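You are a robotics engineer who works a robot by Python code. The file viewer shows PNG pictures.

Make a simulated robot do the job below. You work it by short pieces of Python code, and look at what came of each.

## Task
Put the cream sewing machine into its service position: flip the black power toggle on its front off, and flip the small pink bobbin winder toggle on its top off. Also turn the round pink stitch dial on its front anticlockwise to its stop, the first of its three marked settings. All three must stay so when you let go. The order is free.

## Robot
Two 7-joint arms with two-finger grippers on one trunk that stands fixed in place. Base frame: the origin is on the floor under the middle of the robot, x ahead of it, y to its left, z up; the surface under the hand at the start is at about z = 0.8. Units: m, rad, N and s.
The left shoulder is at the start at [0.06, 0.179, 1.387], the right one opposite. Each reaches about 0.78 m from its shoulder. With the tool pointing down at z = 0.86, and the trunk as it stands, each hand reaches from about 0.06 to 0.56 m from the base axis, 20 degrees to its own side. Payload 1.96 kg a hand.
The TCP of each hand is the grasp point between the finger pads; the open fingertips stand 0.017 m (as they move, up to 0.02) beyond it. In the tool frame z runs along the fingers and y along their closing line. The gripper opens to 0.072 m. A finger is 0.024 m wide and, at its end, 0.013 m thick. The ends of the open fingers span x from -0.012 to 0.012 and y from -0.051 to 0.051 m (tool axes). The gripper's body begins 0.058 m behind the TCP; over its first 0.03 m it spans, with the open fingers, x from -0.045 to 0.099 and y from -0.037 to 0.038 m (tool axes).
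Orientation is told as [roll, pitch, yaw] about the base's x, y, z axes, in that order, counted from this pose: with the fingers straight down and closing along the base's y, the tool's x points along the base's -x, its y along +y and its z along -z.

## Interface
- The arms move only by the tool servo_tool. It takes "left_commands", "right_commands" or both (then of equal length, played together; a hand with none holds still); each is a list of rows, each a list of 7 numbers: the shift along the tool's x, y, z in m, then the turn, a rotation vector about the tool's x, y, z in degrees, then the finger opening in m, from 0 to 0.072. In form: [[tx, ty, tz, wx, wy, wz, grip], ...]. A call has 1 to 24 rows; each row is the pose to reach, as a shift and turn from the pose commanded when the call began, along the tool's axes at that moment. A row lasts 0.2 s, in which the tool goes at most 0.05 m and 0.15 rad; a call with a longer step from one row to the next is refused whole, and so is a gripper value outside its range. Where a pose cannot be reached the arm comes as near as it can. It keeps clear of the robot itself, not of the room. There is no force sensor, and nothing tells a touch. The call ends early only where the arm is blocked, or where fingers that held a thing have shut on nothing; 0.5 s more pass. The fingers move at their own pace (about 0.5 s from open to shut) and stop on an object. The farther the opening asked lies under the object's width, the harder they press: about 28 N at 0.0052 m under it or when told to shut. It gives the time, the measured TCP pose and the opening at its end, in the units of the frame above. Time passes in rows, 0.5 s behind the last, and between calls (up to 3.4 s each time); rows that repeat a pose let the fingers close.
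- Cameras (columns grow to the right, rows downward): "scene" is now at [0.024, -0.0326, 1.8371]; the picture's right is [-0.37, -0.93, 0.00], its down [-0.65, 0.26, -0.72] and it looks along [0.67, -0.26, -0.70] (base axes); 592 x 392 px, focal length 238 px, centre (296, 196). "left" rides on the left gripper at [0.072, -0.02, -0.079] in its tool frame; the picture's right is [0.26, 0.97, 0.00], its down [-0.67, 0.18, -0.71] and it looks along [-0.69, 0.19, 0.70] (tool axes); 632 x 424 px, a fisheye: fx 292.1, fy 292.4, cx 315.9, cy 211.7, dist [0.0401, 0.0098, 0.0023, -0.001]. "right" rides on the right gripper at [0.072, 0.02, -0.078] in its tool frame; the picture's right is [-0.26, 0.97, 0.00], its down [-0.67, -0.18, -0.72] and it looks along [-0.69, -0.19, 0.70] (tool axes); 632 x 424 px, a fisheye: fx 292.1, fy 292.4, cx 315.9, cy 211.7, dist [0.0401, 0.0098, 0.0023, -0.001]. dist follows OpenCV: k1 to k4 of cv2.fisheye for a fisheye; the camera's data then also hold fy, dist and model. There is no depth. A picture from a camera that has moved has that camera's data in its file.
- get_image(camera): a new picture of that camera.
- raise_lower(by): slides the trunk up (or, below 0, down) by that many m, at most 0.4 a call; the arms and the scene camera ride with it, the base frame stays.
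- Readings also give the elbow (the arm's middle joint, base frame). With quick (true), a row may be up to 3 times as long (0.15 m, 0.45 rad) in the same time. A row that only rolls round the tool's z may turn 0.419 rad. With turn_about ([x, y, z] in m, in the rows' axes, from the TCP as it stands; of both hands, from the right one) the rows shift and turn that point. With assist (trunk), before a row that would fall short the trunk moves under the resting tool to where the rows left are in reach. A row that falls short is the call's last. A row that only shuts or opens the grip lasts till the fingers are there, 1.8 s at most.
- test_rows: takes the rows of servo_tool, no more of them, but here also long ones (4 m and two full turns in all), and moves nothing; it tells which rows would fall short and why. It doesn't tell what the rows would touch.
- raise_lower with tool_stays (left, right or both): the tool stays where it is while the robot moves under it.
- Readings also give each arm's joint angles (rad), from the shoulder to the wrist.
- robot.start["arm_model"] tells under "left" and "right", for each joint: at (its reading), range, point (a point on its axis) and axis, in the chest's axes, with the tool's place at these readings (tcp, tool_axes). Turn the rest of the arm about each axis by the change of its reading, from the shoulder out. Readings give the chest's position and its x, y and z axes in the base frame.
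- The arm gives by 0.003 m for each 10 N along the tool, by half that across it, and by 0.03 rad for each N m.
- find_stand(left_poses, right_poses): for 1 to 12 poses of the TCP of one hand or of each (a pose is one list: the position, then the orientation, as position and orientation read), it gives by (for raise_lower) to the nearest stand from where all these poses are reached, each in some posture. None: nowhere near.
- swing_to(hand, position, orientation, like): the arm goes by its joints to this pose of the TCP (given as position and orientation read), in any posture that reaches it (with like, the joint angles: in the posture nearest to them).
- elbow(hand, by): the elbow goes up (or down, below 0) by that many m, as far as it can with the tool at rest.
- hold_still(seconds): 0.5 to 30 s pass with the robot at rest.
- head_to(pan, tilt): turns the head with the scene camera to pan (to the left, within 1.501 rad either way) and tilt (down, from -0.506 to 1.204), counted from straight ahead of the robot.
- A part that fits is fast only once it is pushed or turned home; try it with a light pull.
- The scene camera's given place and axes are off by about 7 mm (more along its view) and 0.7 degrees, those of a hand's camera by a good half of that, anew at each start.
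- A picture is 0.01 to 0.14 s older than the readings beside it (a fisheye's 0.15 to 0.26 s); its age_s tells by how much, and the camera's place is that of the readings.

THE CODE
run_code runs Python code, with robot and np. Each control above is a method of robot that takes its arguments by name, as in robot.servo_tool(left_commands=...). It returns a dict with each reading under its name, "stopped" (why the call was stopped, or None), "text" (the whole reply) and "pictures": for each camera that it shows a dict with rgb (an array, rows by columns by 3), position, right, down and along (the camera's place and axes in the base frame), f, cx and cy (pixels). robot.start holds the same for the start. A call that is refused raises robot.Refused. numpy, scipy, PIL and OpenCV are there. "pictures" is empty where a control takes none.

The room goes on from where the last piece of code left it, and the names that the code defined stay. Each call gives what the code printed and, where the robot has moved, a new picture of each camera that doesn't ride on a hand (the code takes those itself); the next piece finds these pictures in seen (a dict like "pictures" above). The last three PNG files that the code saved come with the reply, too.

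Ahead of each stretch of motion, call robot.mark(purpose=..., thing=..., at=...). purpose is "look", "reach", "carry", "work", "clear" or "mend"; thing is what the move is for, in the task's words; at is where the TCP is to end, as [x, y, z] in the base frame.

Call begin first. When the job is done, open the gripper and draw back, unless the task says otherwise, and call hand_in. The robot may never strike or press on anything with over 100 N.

Request:
begin()

```text
The code runs in /workdir/runs/start0.
clock: 0.0
left_position: [0.3849, 0.1132, 1.3071]
left_orientation: [0.0, 0.0, 0.0]
left_gripper_width: 0.0721
left_joint angles: [-0.159, 0.086, 0.04, 2.114, -0.003, 0.942, 0.201]
left_elbow: [0.1166, 0.167, 1.6541]
right_position: [0.3921, -0.1756, 1.3134]
right_orientation: [0.0, -0.001, 0.0]
right_gripper_width: 0.0721
right_joint angles: [0.054, 0.068, 0.068, 2.112, -0.007, 0.96, 0.016]
right_elbow: [0.1124, -0.177, 1.654]
trunk travel left (down, up): [-0.932, 0.058]
chest position: [0.0025, -0.0003, 1.3865]
chest axes: [[1.0, 0.0, -0.0013], [0.0, 1.0, 0.0002], [0.0013, -0.0002, 1.0]]
head pan, tilt: [-0.377, 0.77]
at 0 s; pictures: scene
```

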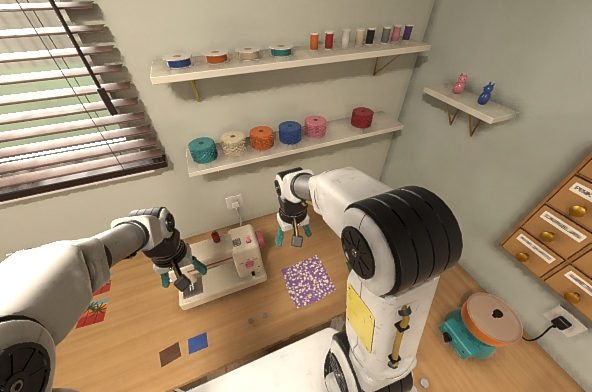

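```python
from PIL import Image
import cv2
print(robot.start.keys())
print(robot.start['arm_model'])
def save(p,name,s=2,crop=None):
    im=Image.fromarray(p['rgb'])
    if crop: im=im.crop(crop)
    im=im.resize((int(im.width*s),int(im.height*s)),Image.LANCZOS); im.save(name)
P={}
for c in ['scene','left','right']:
    r=robot.get_image(camera=c); P[c]=r['pictures'][c]
    print({k:v for k,v in P[c].items() if k!='rgb'})
save(P['scene'],'s.png',6,(150,200,330,340))
save(P['left'],'l.png');save(P['right'],'r.png')
```

```text
dict_keys(['stopped', 'text', 'clock', 'left_position', 'left_orientation', 'left_gripper_width', 'left_joint angles', 'left_elbow', 'right_position', 'right_orientation', 'right_gripper_width', 'right_joint angles', 'right_elbow', 'trunk travel left (down, up)', 'chest position', 'chest axes', 'head pan, tilt', 'pictures', 'arm_model'])
{'left': {'at': [-0.15935, 0.08552, 0.03979, 2.11307, -0.00419, 0.94248, 0.20141], 'range': [[-2.25147, 2.25147], [-0.31416, 2.70526], [-2.56563, 2.56563], [0.03491, 2.56563], [-2.86234, 2.86234], [-2.00713, 0.95993], [-3.00197, 3.00197]], 'point': [[0.0584, 0.1788, -0.0996], [0.0582, 0.1788, 0.0004], [0.065, 0.1777, 0.0811], [0.1144, 0.1683, 0.2665], [0.2138, 0.1482, 0.2358], [0.3828, 0.1137, 0.1109], [0.3829, 0.1137, 0.0409]], 'axis': [[-0.0013, 0.0002, 1.0], [0.1586, 0.9873, 0.0], [-0.0831, 0.0134, -0.9965], [0.1976, 0.9803, -0.0033], [-0.7937, 0.162, 0.5863], [0.2, 0.9798, 0.0001], [-0.0018, 0.0002, 1.0]], 'slides': [False, False, False, False, False, False, False], 'tcp': [0.3831, 0.1137, -0.0771], 'tool_axes': [[-1.0, -0.0001, -0.0018], [-0.0001, 1.0, -0.0002], [0.0018, -0.0002, -1.0]]}, 'right': {'at': [0.0548, 0.06754, 0.06772, 2.11237, -0.00646, 0.95993, 0.01641], 'range': [[-2.25147, 2.25147], [-0.31416,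 2.70526], [-2.56563, 2.56563], [0.03491, 2.56563], [-2.86234, 2.86234], [-2.00713, 0.95993], [-3.00197, 3.00197]], 'point': [[0.0584, -0.1783, -0.0995], [0.0582, -0.1783, 0.0005], [0.0636, -0.1786, 0.0813], [0.1106, -0.1788, 0.2675], [0.2125, -0.1774, 0.2387], [0.3873, -0.1746, 0.1171], [0.3875, -0.1746, 0.0471]], 'axis': [[0.0013, -0.0002, -1.0], [0.0547, 0.9985, -0.0001], [0.0662, -0.0035, 0.9978], [-0.0129, 0.9999, 0.0044], [0.8208, 0.0131, -0.571], [-0.0165, 0.9999, -0.0009], [0.0032, -0.0008, -1.0]], 'slides': [False, False, False, False, False, False, False], 'tcp': [0.3879, -0.1747, -0.0709], 'tool_axes': [[-1.0, -0.0001, -0.0032], [-0.0001, 1.0, -0.0008], [0.0032, -0.0008, -1.0]]}}
{'position': array([ 0.024 , -0.0326,  1.8371]), 'right': array([-3.682e-01, -9.297e-01,  3.000e-04]), 'down': array([-0.6483,  0.2565, -0.7168]), 'along': array([ 0.6664, -0.2642, -0.6972]), 'f': 237.8, 'cx': 296.0, 'cy': 196.0, 'age_s': 0.047}
{'position': array([0.3147, 0.0933, 1.3869]), 'right': array([-2.617e-01,  9.652e-01, -1.000e-04]), 'down': array([0.6743, 0.1829, 0.7155]), 'along': array([ 0.6906,  0.1872, -0.6986]), 'f': 292.1, 'cx': 315.9, 'cy': 211.7, 'fy': 292.4, 'dist': array([ 0.0401,  0.0098,  0.0023, -0.001 ]), 'model': 'fisheye', 'age_s': 0.23}
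{'position': array([ 0.3202, -0.1546,  1.3933]), 'right': array([ 2.627e-01,  9.648e-01, -6.000e-04]), 'down': array([ 0.6744, -0.1832,  0.7153]), 'along': array([ 0.69  , -0.1884, -0.6989]), 'f': 292.1, 'cx': 315.9, 'cy': 211.7, 'fy': 292.4, 'dist': array([ 0.0401,  0.0098,  0.0023, -0.001 ]), 'model': 'fisheye', 'age_s': 0.229}
at 0 s; pictures: s.png, l.png, r.png
```

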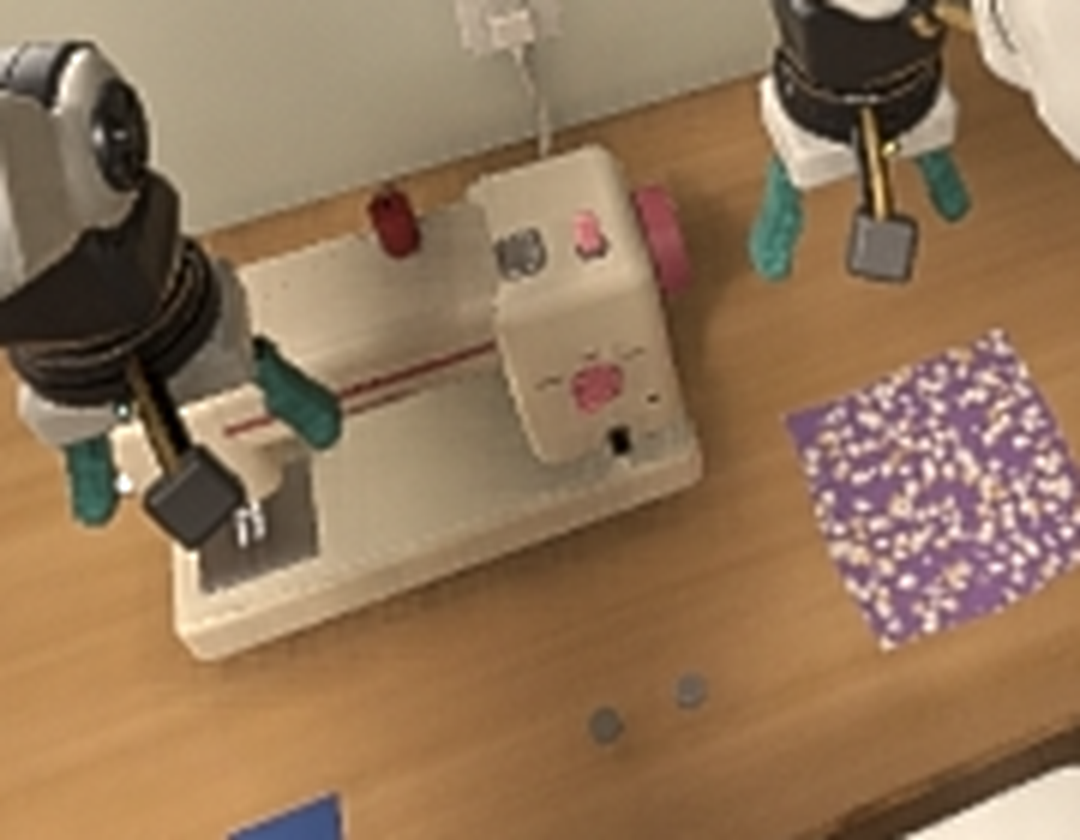

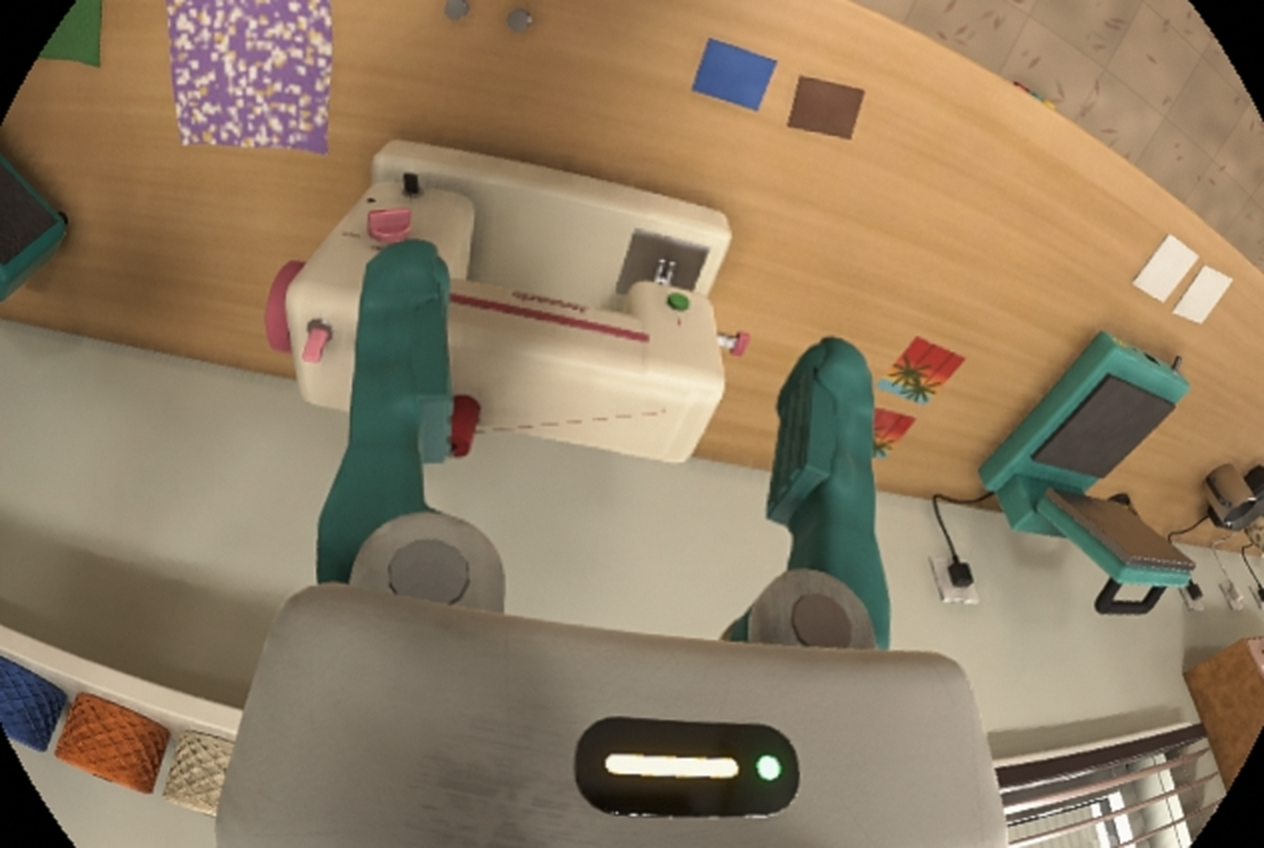

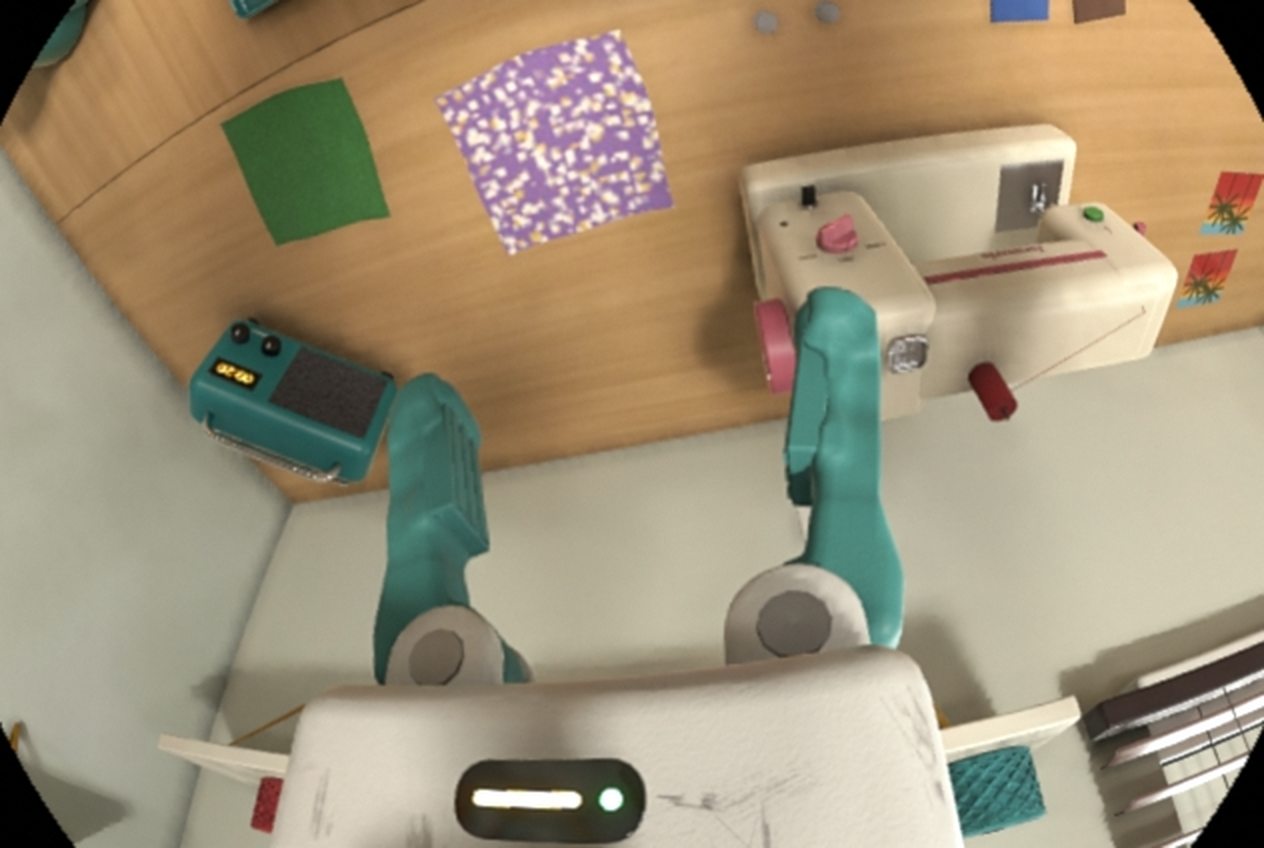

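```python
from scipy.spatial.transform import Rotation as Rot
def grab(c,n=4):
    ps=[robot.get_image(camera=c)['pictures'][c] for i in range(n)]
    p=dict(ps[-1]); p['rgb']=np.mean([q['rgb'].astype(float) for q in ps],0).round().astype(np.uint8); return p
def ray(p,u,v):
    x=(u-p['cx'])/p['f']; y=(v-p['cy'])/p.get('fy',p['f'])
    if p.get('model')=='fisheye':
        td=np.hypot(x,y); t=td; k=p['dist']
        for i in range(20): t=td/(1+k[0]*t**2+k[1]*t**4+k[2]*t**6+k[3]*t**8)
        d=np.array([x/td*np.sin(t),y/td*np.sin(t),np.cos(t)])
    else: d=np.array([x,y,1.])
    w=d[0]*np.array(p['right'])+d[1]*np.array(p['down'])+d[2]*np.array(p['along'])
    return np.array(p['position']),w/np.linalg.norm(w)
def proj(p,X):
    X=np.asarray(X,float); d=X-p['position']; x=d@p['right'];y=d@p['down'];z=d@p['along']
    if p.get('model')=='fisheye':
        r=np.hypot(x,y)+1e-12; t=np.arctan2(r,z);k=p['dist']; td=t*(1+k[0]*t**2+k[1]*t**4+k[2]*t**6+k[3]*t**8)
        return np.stack([p['cx']+p['f']*td*x/r,p['cy']+p['fy']*td*y/r],-1)
    return np.stack([p['cx']+p['f']*x/z,p['cy']+p['f']*y/z],-1)
def tri(obs):
    A=np.zeros((3,3));b=np.zeros(3)
    for p,u,v in obs:
        o,d=ray(p,u,v); M=np.eye(3)-np.outer(d,d); A+=M;b+=M@o
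    X=np.linalg.solve(A,b)
    return X.round(4),[ (proj(p,X)-[u,v]).round(1) for p,u,v in obs]
from PIL import ImageDraw
def zoom(p,name,crop,s=8,step=10,marks=()):
    im=Image.fromarray(p['rgb']).crop(crop); im=im.resize((im.width*s,im.height*s),Image.BICUBIC)
    d=ImageDraw.Draw(im)
    for u in range((crop[0]//step+1)*step,crop[2],step):
        x=(u-crop[0]+.5)*s; d.line([x,0,x,8],fill='blue'); d.text((x+2,8),str(u),fill='blue')
        for v in range((crop[1]//step+1)*step,crop[3],step):
            y=(v-crop[1]+.5)*s; d.ellipse([x-1,y-1,x+1,y+1],fill='blue')
    for v in range((crop[1]//step+1)*step,crop[3],step):
        y=(v-crop[1]+.5)*s; d.line([0,y,8,y],fill='blue'); d.text((10,y-4),str(v),fill='blue')
    for X in marks:
        u,v=proj(p,X); x=(u-crop[0]+.5)*s;y=(v-crop[1]+.5)*s; d.ellipse([x-3,y-3,x+3,y+3],outline='lime')
    im.save(name)
P0={c:grab(c) for c in ['scene','left','right']}
zoom(P0['scene'],'s.png',(215,212,285,292),12)
zoom(P0['left'],'l.png',(125,60,255,200),7)
zoom(P0['right'],'r.png',(360,65,480,205),7)
```

```text
at 0 s; pictures: s.png, l.png, r.png
```

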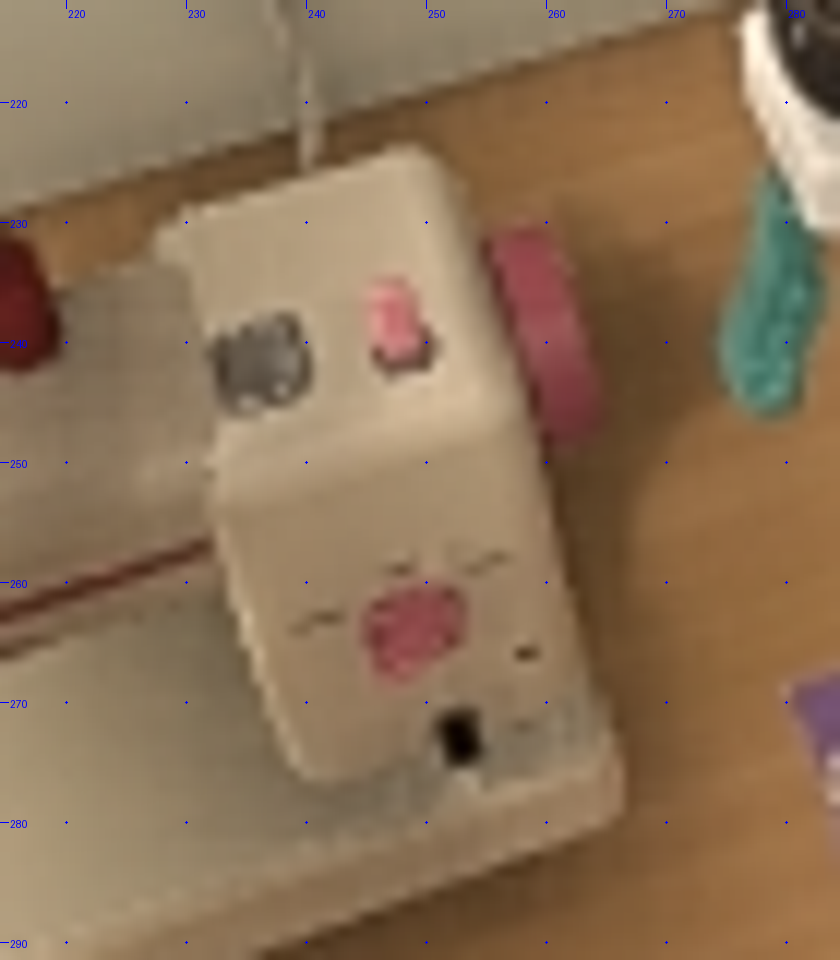

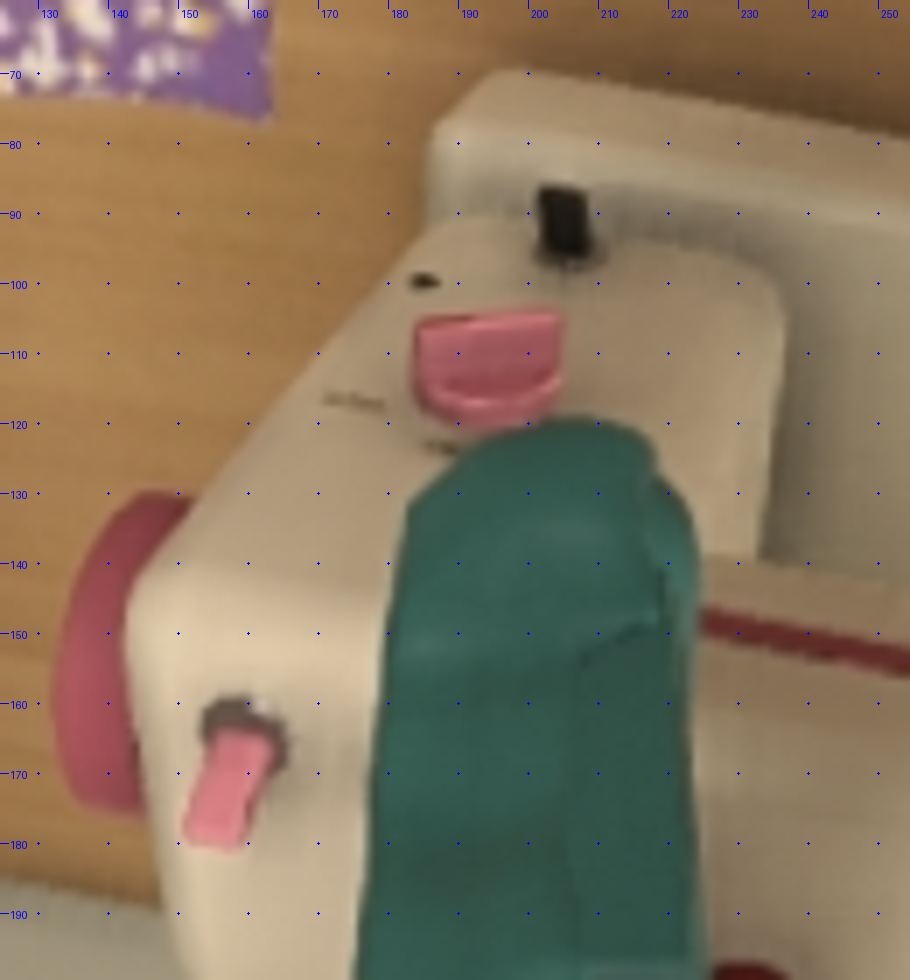

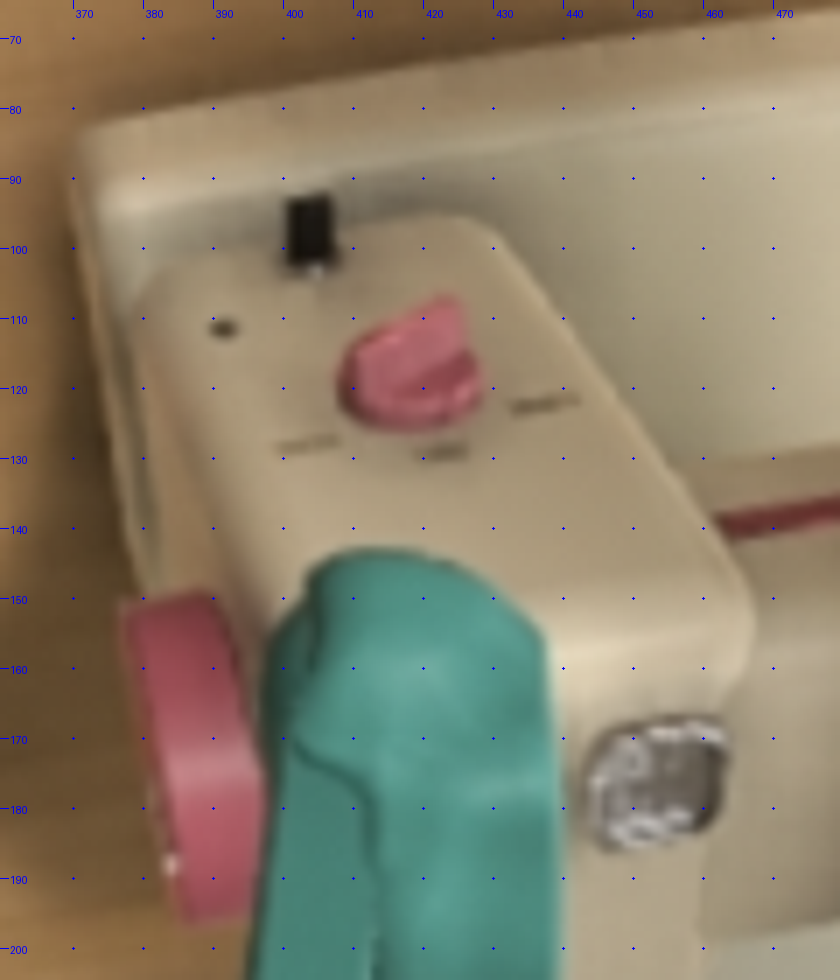

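```python
S,L,R=P0['scene'],P0['left'],P0['right']
print('lamp',tri([(L,185,99.7),(R,391.5,111.5),(S,258.3,266)]), tri([(L,185,99.7),(R,391.5,111.5)]))
print('black tip',tri([(L,205,86.5),(R,403.7,92.8)]))
print('black base',tri([(L,206,95.5),(R,404,101.5)]))
print('label R',tri([(L,175,117),(R,403.5,128),(S,255,258.4)]),tri([(L,175,117),(R,403.5,128)]))
print('label mid',tri([(L,189,123.5),(R,422.5,129.2)]))
print('dial c',tri([(L,194,114),(R,418,119)]))
print('fin corner',tri([(L,204.5,104),(R,424.5,107)]))
print('pink base',tri([(L,159.5,164.5),(S,248,240.6)]))
print('pink tip',tri([(L,155,179),(S,247,235.7)]))
print('green',tri([(L,339,150.5),(R,546.5,106.5)]))
print('stripe end',tri([(L,323.5,169),(R,552,127),(S,187.2,271.5)]))
print('plate c1',tri([(L,317.5,114),(R,499.5,83),(S,202.5,291.5)]))
print('plate c2',tri([(L,354,124),(R,531.5,79.5),(S,182.8,298.5)]))
print('cloth',tri([(L,163.5,76.7),(R,337,103.5),(S,280,268.5)]))
print('coin',tri([(L,259.5,9.5),(R,413.5,6),(S,250.3,320.4)]))
def onz(p,u,v,z):
    o,d=ray(p,u,v); return (o+d*(z-o[2])/d[2]).round(4)
for uv in [(195,70),(280,84),(359,104)]: print(onz(L,*uv,0.8))
for uv in [(371,83),(450,68),(528,62)]: print(onz(R,*uv,0.8))
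print('wall',onz(R,300,227,0.8),onz(R,150,251,.8),onz(L,100,180,.8),onz(L,370,233,.8))
print('edge',onz(L,500,38,.8),onz(S,250,358,.8))
```

```text
lamp (array([ 0.571 , -0.0805,  0.9134]), [array([0.9, 2.4]), array([ 1. , -4.4]), array([ 1.1, -1.3])]) (array([ 0.5732, -0.0837,  0.9128]), [array([-0.6,  3.1]), array([-0.6, -3.1])])
black tip (array([ 0.5509, -0.0531,  0.8914]), [array([-0.6,  3.1]), array([-0.6, -3.1])])
black base (array([ 0.5732, -0.0527,  0.8825]), [array([-0.6,  3. ]), array([-0.6, -3. ])])
label R (array([ 0.5703, -0.0739,  0.9788]), [array([1. , 2.5]), array([ 1.3, -4.5]), array([ 1.2, -1.2])]) (array([ 0.5727, -0.0771,  0.9778]), [array([-0.6,  3.2]), array([-0.6, -3.2])])
label mid (array([ 0.5739, -0.0483,  0.9893]), [array([-0.7,  3.5]), array([-0.7, -3.5])])
dial c (array([ 0.5692, -0.0483,  0.9641]), [array([-0.6,  3.1]), array([-0.6, -3.1])])
fin corner (array([ 0.5528, -0.0334,  0.9554]), [array([-0.7,  3.5]), array([-0.7, -3.5])])
pink base (array([ 0.5825, -0.0587,  1.0843]), [array([0.1, 1.2]), array([0.2, 0.4])])
pink tip (array([ 0.594 , -0.0597,  1.1013]), [array([0.1, 0.6]), array([0.1, 0.2])])
green (array([0.5813, 0.2057, 0.9662]), [array([-0.7,  3. ]), array([-0.4, -2.9])])
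stripe end (array([0.5852, 0.18  , 1.0206]), [array([0.6, 2.3]), array([-0.5, -4.9]), array([ 0.3, -1.5])])
plate c1 (array([0.5822, 0.1707, 0.8435]), [array([0.7, 2.6]), array([-0.5, -3.5]), array([ 0.6, -0.8])])
plate c2 (array([0.5804, 0.2493, 0.8479]), [array([0.9, 2.1]), array([-0.7, -3.2]), array([ 0.5, -1. ])])
cloth (array([ 0.5865, -0.178 ,  0.7968]), [array([0.1, 2.9]), array([ 0.9, -3.9]), array([ 0.9, -0.7])])
coin (array([0.4135, 0.0114, 0.7921]), [array([0.6, 3.1]), array([-0.2, -3.7]), array([ 0.7, -0.7])])
[ 0.5525 -0.1039  0.8   ]
[0.5489 0.0796 0.8   ]
[0.5493 0.2534 0.8   ]
[ 0.5634 -0.1013  0.8   ]
[0.5602 0.0743 0.8   ]
[0.5667 0.2721 0.8   ]
wall [ 0.958  -0.3794  0.8   ] [ 0.9468 -0.9815  0.8   ] [ 0.9337 -0.4184  0.8   ] [0.9428 0.44   0.8   ]
edge [0.2982 0.4841 0.8   ] [0.2829 0.0465 0.8   ]
at 0 s; pictures: none, as the robot has not moved
```

```python
print('shelf',tri([(S,189,173),(R,538,351)]))
print('spool top',tri([(S,214.5,232.5),(R,501,205)]))
print('bobbin',tri([(S,236,241.5),(R,454,177.5)]))
R0=np.diag([-1.,1,-1])
def Rof(rpy): return Rot.from_euler('xyz',rpy).as_matrix()@R0
def rpy(Rm): return Rot.from_matrix(Rm@R0.T).as_euler('xyz')
cmd={'p':np.array(robot.start['right_position'],float),'R':Rof(robot.start['right_orientation']),'g':0.072}
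def torows(poses,c=None):
    c=c or cmd
    return [list(map(float,list(c['R'].T@(p-c['p']))+list(Rot.from_matrix(c['R'].T@Rm).as_rotvec(degrees=True))+[g])) for p,Rm,g in poses]
def line(p1,R1,g1,n,c=None,via=None,ease=True):
    c=c or cmd; p1=np.array(p1,float); rv=Rot.from_matrix(c['R'].T@R1).as_rotvec(); out=[]
    for i in range(1,n+1):
        t=i/n; s=(0.5*t+0.5*(3*t*t-2*t**3)) if ease else t
        if via is None: p=c['p']+(p1-c['p'])*s
        else:
            pts=[c['p']]+[np.array(v,float) for v in via]+[p1]
            while len(pts)>1: pts=[a+(b-a)*s for a,b in zip(pts[:-1],pts[1:])]
            p=pts[0]
        out.append((p,c['R']@Rot.from_rotvec(rv*s).as_matrix(),c['g']+(g1-c['g'])*t))
    return out
def go(poses,**kw):
    global last
    r=robot.servo_tool(right_commands=torows(poses),**kw); last=r
    cmd['p'],cmd['R'],cmd['g']=poses[-1]
    print('stopped',r['stopped'],'| cmd',cmd['p'].round(4),'meas',r['right_position'],'rot err',Rot.from_matrix(cmd['R'].T@Rof(r['right_orientation'])).as_rotvec(degrees=True).round(2),'grip',r['right_gripper_width'],'q',r['right_joint angles'],'elbow',r['right_elbow'])
    return r
def Rp(pitch,roll=0,yaw=0):  # pitch from straight down towards ahead, roll about the tool's z
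    return Rot.from_euler('z',yaw,degrees=True).as_matrix()@Rot.from_euler('y',-pitch,degrees=True).as_matrix()@R0@Rot.from_euler('z',roll,degrees=True).as_matrix()
for pit in (12,16,20,25):
    print(pit,robot.test_rows(right_commands=torows([(np.array([0.53,-0.10,1.21]),Rp(pit),0),(np.array([0.645,-0.06,1.14]),Rp(pit),0),(np.array([0.645,-0.06,1.09]),Rp(pit),0)]))['text'])
print(robot.test_rows(right_commands=torows([(np.array([0.58,-0.06,1.11]),Rp(20),0),(np.array([0.50,-0.05,1.05]),Rp(55,30),0),(np.array([0.50,-0.048,.96]),Rp(90,60),0),(np.array([0.546,-0.048,.96]),Rp(90,60),0),(np.array([0.546,-0.048,.96]),Rp(90,0),0),(np.array([0.546,-0.048,.96]),Rp(90,-65),0),(np.array([0.52,-0.048,.95]),Rp(80,-65),0),(np.array([0.535,-0.053,.88]),Rp(65,-90),0)]))['text'])
```

```text
shelf (array([0.788 , 0.0741, 1.3045]), [array([ 0.8, -1. ]), array([ 1.9, -2.3])])
spool top (array([0.6597, 0.0507, 1.1041]), [array([ 0.3, -1.4]), array([ 0.8, -3.4])])
bobbin (array([ 0.6235, -0.0167,  1.0601]), [array([ 0.2, -1.8]), array([ 0.7, -4.3])])
12 every row is in reach
16 every row is in reach
20 every row is in reach
25 every row is in reach
every row is in reach
at 0 s; pictures: scene
```

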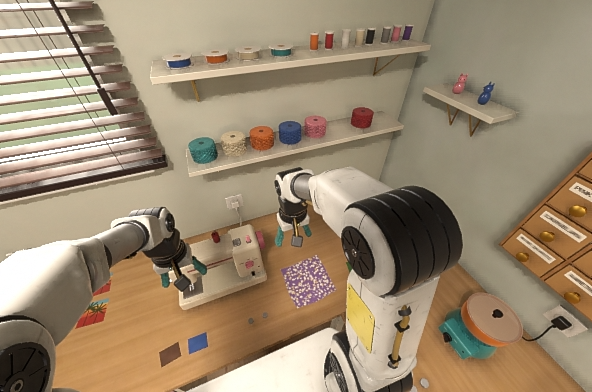

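```python
robot.mark(purpose='reach',thing='pink bobbin winder toggle',at=[0.53,-0.10,1.20])
r=go(line([0.53,-0.10,1.20],Rp(15),0.0,8))
def shot(c='right'):
    rs=[robot.get_image(camera=c) for i in range(4)]
    p=dict(rs[-1]['pictures'][c]); p['rgb']=np.mean([q['pictures'][c]['rgb'].astype(float) for q in rs],0).round().astype(np.uint8)
    p['tcp']=np.array(rs[-1].get('right_position',last['right_position'])); p['R']=Rof(rs[-1].get('right_orientation',last['right_orientation'])); return p
R1=shot(); L1=shot('left')
save(R1,'r.png'); save(L1,'l.png')
print(r['text'])
```

```text
stopped None | cmd [ 0.53 -0.1   1.2 ] meas [0.5279, -0.0992, 1.2012] rot err [0.07 0.05 0.06] grip 0.0001 q [-0.155, 0.616, 0.04, 1.766, -0.152, 0.506, 0.311] elbow [0.2388, -0.1496, 1.5861]
clock: 2.8
left_position: [0.3868, 0.1138, 1.3083]
left_orientation: [0.0, 0.002, 0.0]
left_gripper_width: 0.0721
left_joint angles: [-0.159, 0.084, 0.04, 2.114, -0.003, 0.944, 0.201]
left_elbow: [0.1193, 0.1685, 1.6502]
right_position: [0.5279, -0.0992, 1.2012]
right_orientation: [-0.001, -0.261, -0.001]
right_gripper_width: 0.0001
right_joint angles: [-0.155, 0.616, 0.04, 1.766, -0.152, 0.506, 0.311]
right_elbow: [0.2388, -0.1496, 1.5861]
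right joints allow a turn about the tool's z of: [3.491, -4.014]
trunk travel left (down, up): [-0.932, 0.058]
chest position: [0.0019, -0.0004, 1.387]
chest axes: [[1.0, 0.0, -0.0019], [0.0, 1.0, -0.0001], [0.0019, 0.0001, 1.0]]
head pan, tilt: [-0.377, 0.77]
at 3 s; pictures: scene, r.png, l.png
```

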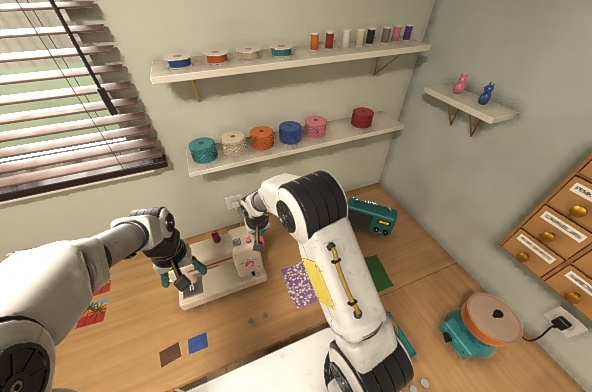

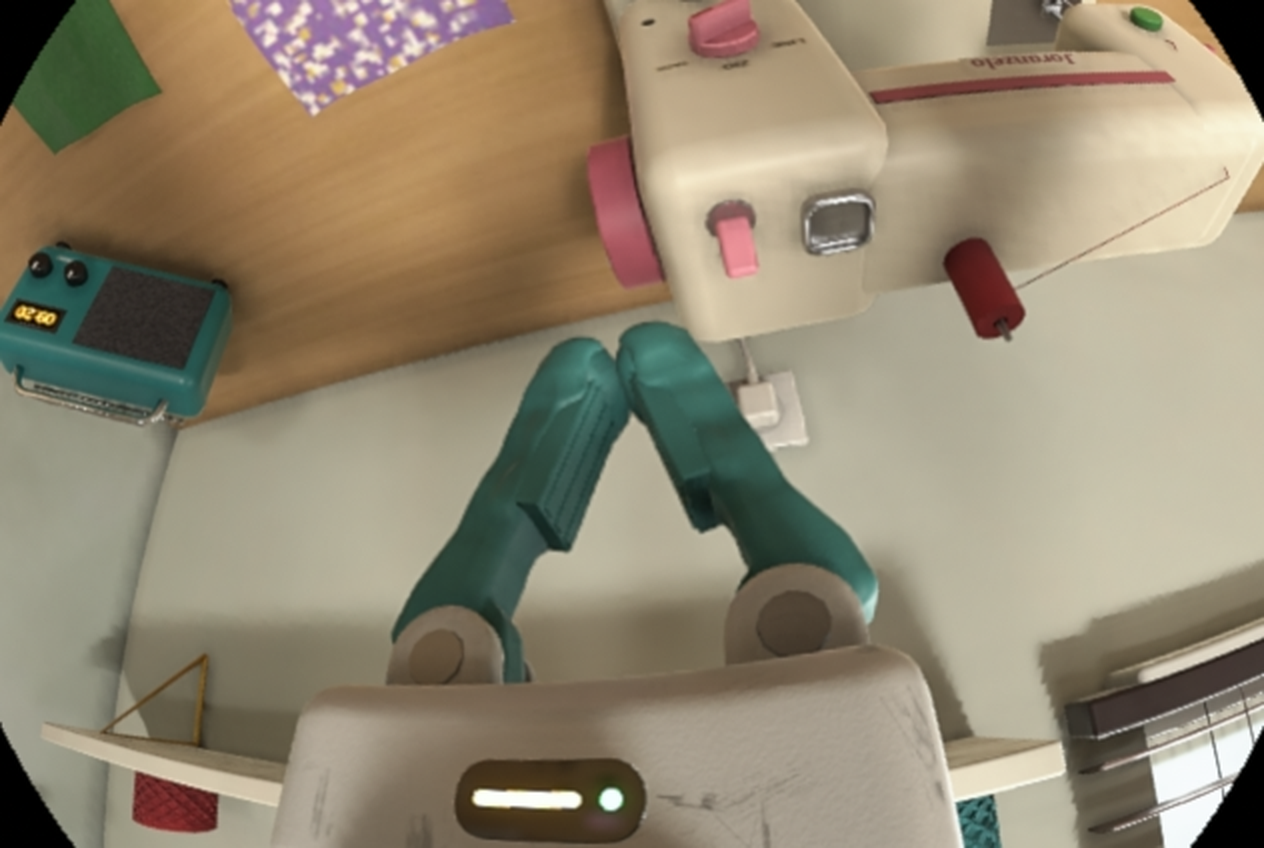

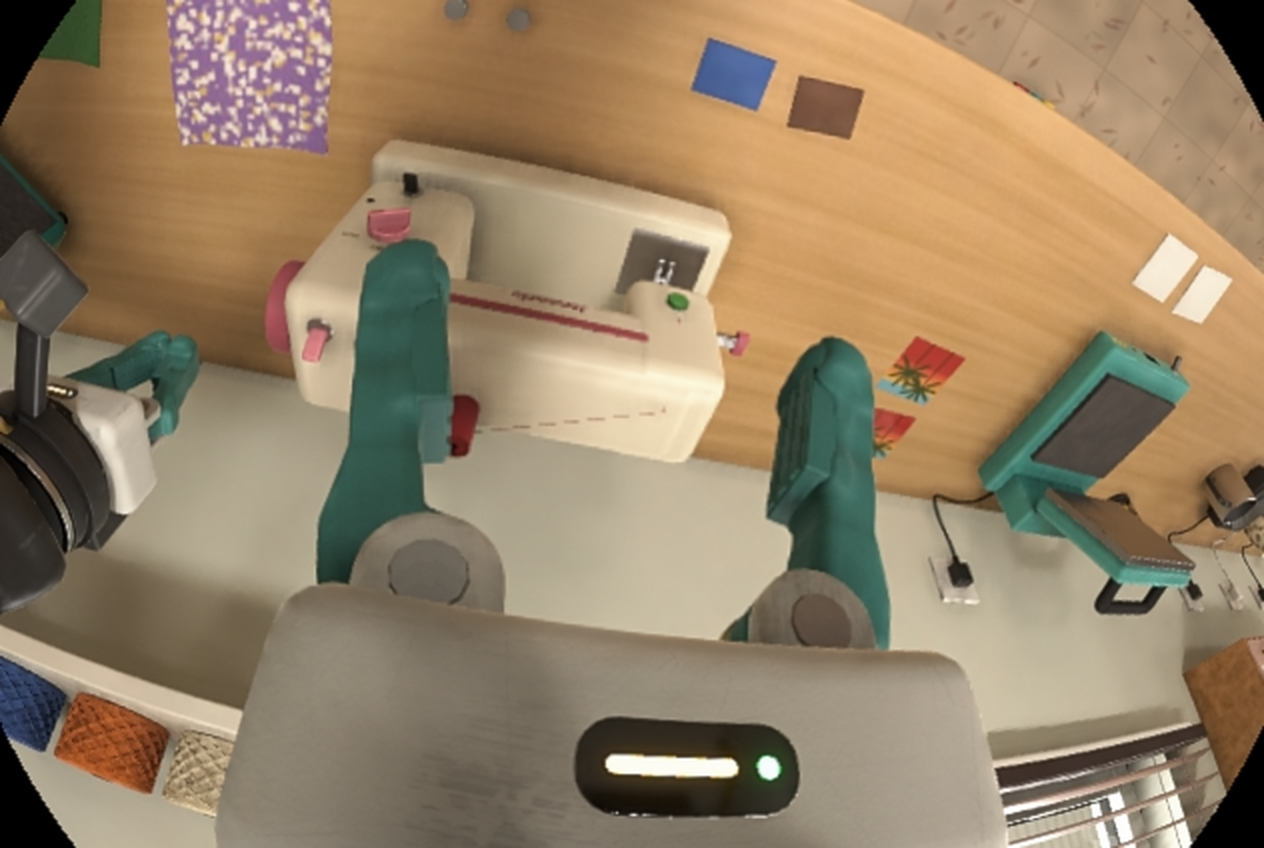

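```python
zoom(R1,'r.png',(340,85,450,150),10)
zoom(R1,'r2.png',(310,0,420,50),10)
zoom(L1,'l.png',(60,140,180,200),9)
```

```text
at 3 s; pictures: r.png, r2.png, l.png
```

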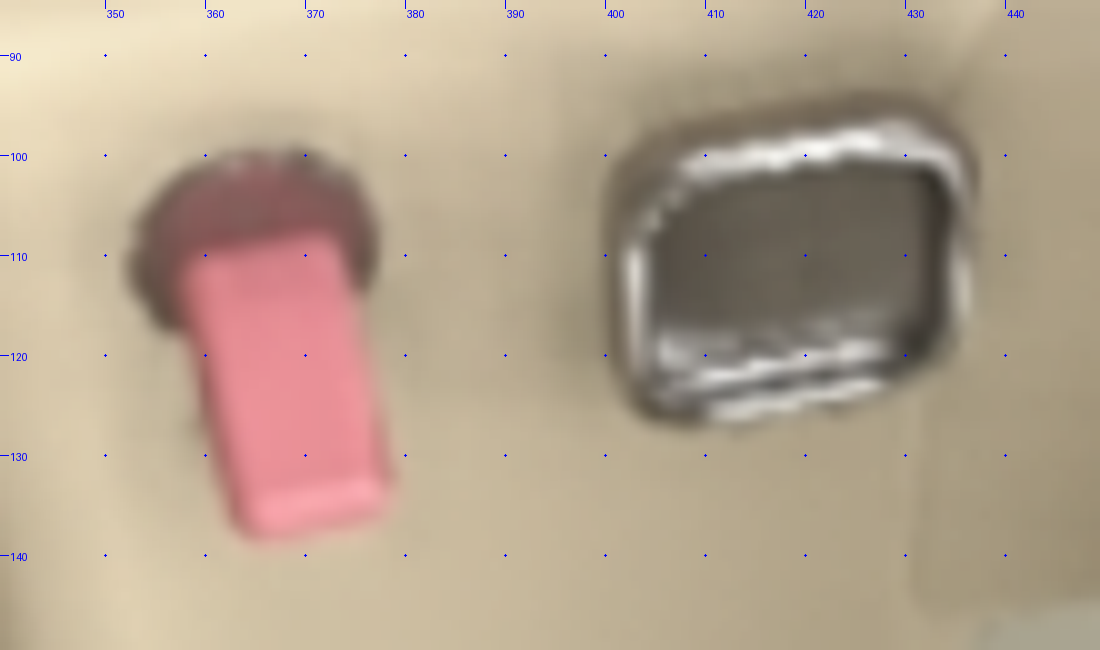

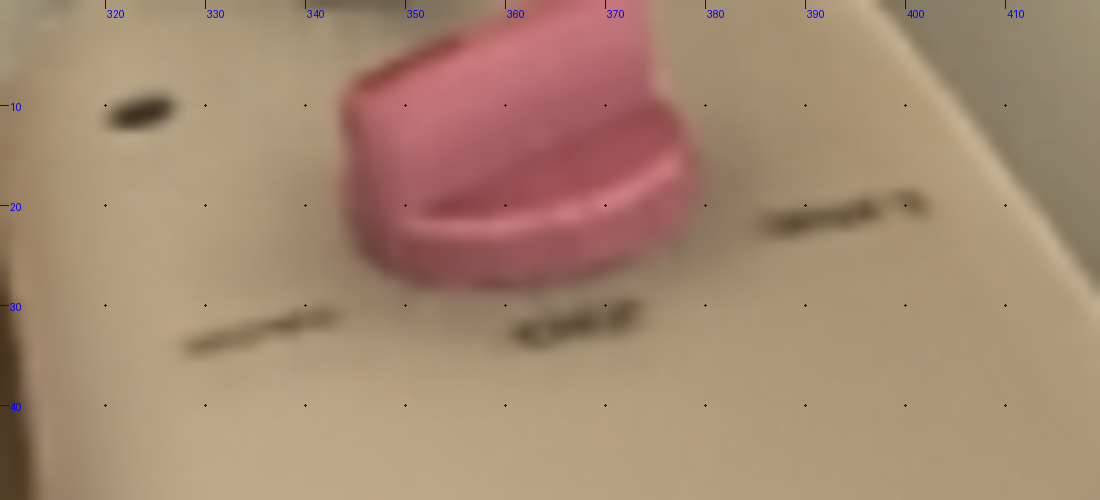

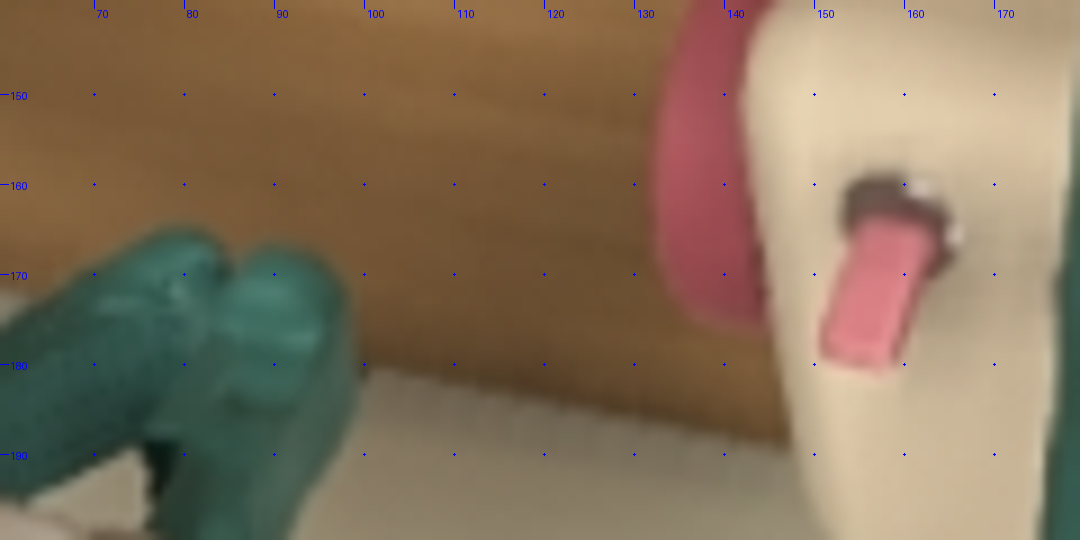

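```python
from scipy.optimize import least_squares
V={'S':(S,'scene'),'L':(L,'left'),'R':(R,'right'),'R1':(R1,'right'),'L1':(L1,'left')}
OB={'lamp':{'L':(185,99.7),'R':(391.5,111.5),'S':(258.3,266),'R1':(323.6,10.8)},
'labR':{'L':(175,117),'R':(403.5,128),'S':(255,258.4),'R1':(335.5,32.6)},
'labM':{'R':(422.5,129.2),'S':(247.8,258.8),'R1':(367,32)},
'labL':{'R':(437.3,122.2),'S':(240.8,263.3),'R1':(393.8,20.8)},
'btip':{'L':(205,86.5),'R':(403.7,92.8)},
'bbase':{'L':(206,95.5),'R':(404,101.5)},
'fin':{'L':(204.5,104),'R':(424.5,107)},
'finR':{'L':(184,105.5),'R':(410,114),'R1':(344.5,8.5)},
'pbase':{'L1':(159.3,165),'S':(248,240.6),'R1':(364.7,109.8)},
'ptip':{'L1':(155,179),'S':(247,235.7),'R1':(371,135.3)},
'bob':{'S':(236,241.7),'R':(453.5,176.5),'R1':(418.7,110.7)},
'green':{'L':(339,150.5),'R':(546.5,106.5),'R1':(573,9)},
'stripe':{'L':(323.5,169),'R':(552,127),'S':(187.2,271.5),'R1':(586,38)},
'cloth':{'L':(163.5,76.7),'R':(337,103.5),'S':(280,268.5),'R1':(257,10.3)},
'cloth2':{'L':(90.7,72.5),'R':(255.3,127.3),'R1':(157,58)},
'spool':{'R':(503.5,208.5),'R1':(504.5,168.5)},
'coin':{'L':(259.5,9.5),'R':(413.5,6),'S':(250.3,320.4)},
'corner':{'R':(147,251.5),'R1':(89.5,214.5)},
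}
def corr(p,m,e=None):
    A=np.array([p['right'],p['down'],p['along']]).T
    A2=A@Rot.from_rotvec(m[:3]).as_matrix(); o=p['position']+A@m[3:]
    if e is not None: A2=Rot.from_rotvec(e[:3]).as_matrix()@A2; o=o+e[3:]
    q=dict(p); q['position']=o;q['right'],q['down'],q['along']=A2.T; return q
def ba(show=True):
    global X,VC,MC
    ks=list(OB); vs=list(V); cs=['scene','left','right']
    x0=np.concatenate([np.zeros(18+6*len(vs))]+[tri([(V[v][0],*uv) for v,uv in OB[k].items()])[0] for k in ks])
    def un(x):
        M={c:x[6*i:6*i+6] for i,c in enumerate(cs)}; E={v:x[18+6*i:24+6*i] for i,v in enumerate(vs)}
        return M,E,{v:corr(V[v][0],M[V[v][1]],E[v]) for v in vs},dict(zip(ks,x[18+6*len(vs):].reshape(-1,3)))
    def f(x):
        M,E,C,X=un(x); r=[]
        for c in cs: r+=list(M[c]/(np.array([.009]*3+[.006]*3)*(1 if c=='scene' else .6)))
        for v in vs: r+=list(E[v]/np.array([.002]*3+[.001]*3))
        for k in ks:
            for v,uv in OB[k].items(): r+=list((proj(C[v],X[k])-uv)/0.5)
        return np.array(r)
    s=least_squares(f,x0,x_scale=0.01); MC,E,VC,X=un(s.x)
    sd=np.sqrt(np.diag(np.linalg.inv(s.jac.T@s.jac)))[18+6*len(vs):].reshape(-1,3)
    if show:
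        print('cost',s.cost)
        for c in cs: print(c,np.degrees(MC[c][:3]).round(2),(MC[c][3:]*1000).round(1))
        for i,k in enumerate(ks): print(k,X[k].round(4),(sd[i]*1000).round(1),max(np.abs(proj(VC[v],X[k])-uv).max() for v,uv in OB[k].items()).round(1))
ba()
tip=R1['tcp']+R1['R']@[0,0,0.017]
print(proj(VC['L1'],tip),proj(VC['R1'],tip),proj(R1,tip))
```

```text
cost 6.576773410711343
scene [0.16 0.23 0.25] [ 2.  -3.5 -1.2]
left [-0.23 -0.06 -0.13] [-2.3  2.8  1.6]
right [ 0.1   0.06 -0.1 ] [ 0.9 -4.2 -3.2]
lamp [ 0.5692 -0.0816  0.9217] [3.5 3.1 5.4] 0.2
labR [ 0.5687 -0.0751  0.9855] [3.4 3.  4.8] 0.3
labM [ 0.5696 -0.0466  0.9971] [4.2 3.1 6.6] 0.2
labL [ 0.5709 -0.0167  0.9814] [4.4 3.3 7. ] 0.2
btip [ 0.5469 -0.0518  0.9011] [3.6 3.2 5.6] 0.1
bbase [ 0.5688 -0.0512  0.8925] [3.7 3.2 5.8] 0.1
fin [ 0.5486 -0.0323  0.964 ] [3.4 3.  5. ] 0.1
finR [ 0.5482 -0.0614  0.9804] [3.2 3.  4.7] 0.2
pbase [ 0.6019 -0.0666  1.0694] [4.6 2.9 5.3] 0.2
ptip [ 0.6121 -0.0663  1.0899] [4.7 2.9 5. ] 0.2
bob [ 0.6108 -0.0211  1.0734] [5.6 3.3 6.2] 0.2
green [0.5746 0.201  0.9774] [3.7 3.7 5. ] 0.4
stripe [0.5776 0.1733 1.0348] [3.5 3.3 4.4] 0.3
cloth [ 0.5852 -0.1785  0.8034] [4.  3.6 7. ] 0.4
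cloth2 [ 0.5933 -0.3712  0.8046] [4.2 5.  7.7] 0.1
spool [0.6452 0.0456 1.1242] [6.9 4.9 5.4] 0.2
coin [0.4122 0.0091 0.8074] [3.3 3.3 6.5] 0.1
corner [ 0.9428 -0.9929  0.7998] [12.4 18.5 12.7] 0.1
[ 87.86666628 175.65537265] [313.24434462 183.32783566] [315.29998387 170.65312986]
at 3 s; pictures: none, as the robot has not moved
```

```python
robot.mark(purpose='reach',thing='pink bobbin winder toggle',at=[0.634,-0.067,1.135])
r=go(line([0.634,-0.067,1.135],Rp(15),0.0,6,via=[[0.60,-0.075,1.165]]))
R2=shot(); L2=shot('left')
save(R2,'r.png'); zoom(R2,'r2.png',(230,20,400,200),6); zoom(L2,'l.png',(100,140,200,240),9)
```

```text
stopped None | cmd [ 0.634 -0.067  1.135] meas [0.6311, -0.0652, 1.1369] rot err [0.07 0.16 0.06] grip 0.0001 q [-0.19, 1.117, 0.044, 1.072, -0.145, 0.702, 0.305] elbow [0.3127, -0.1286, 1.4721]
at 4 s; pictures: scene, r.png, r2.png, l.png
```

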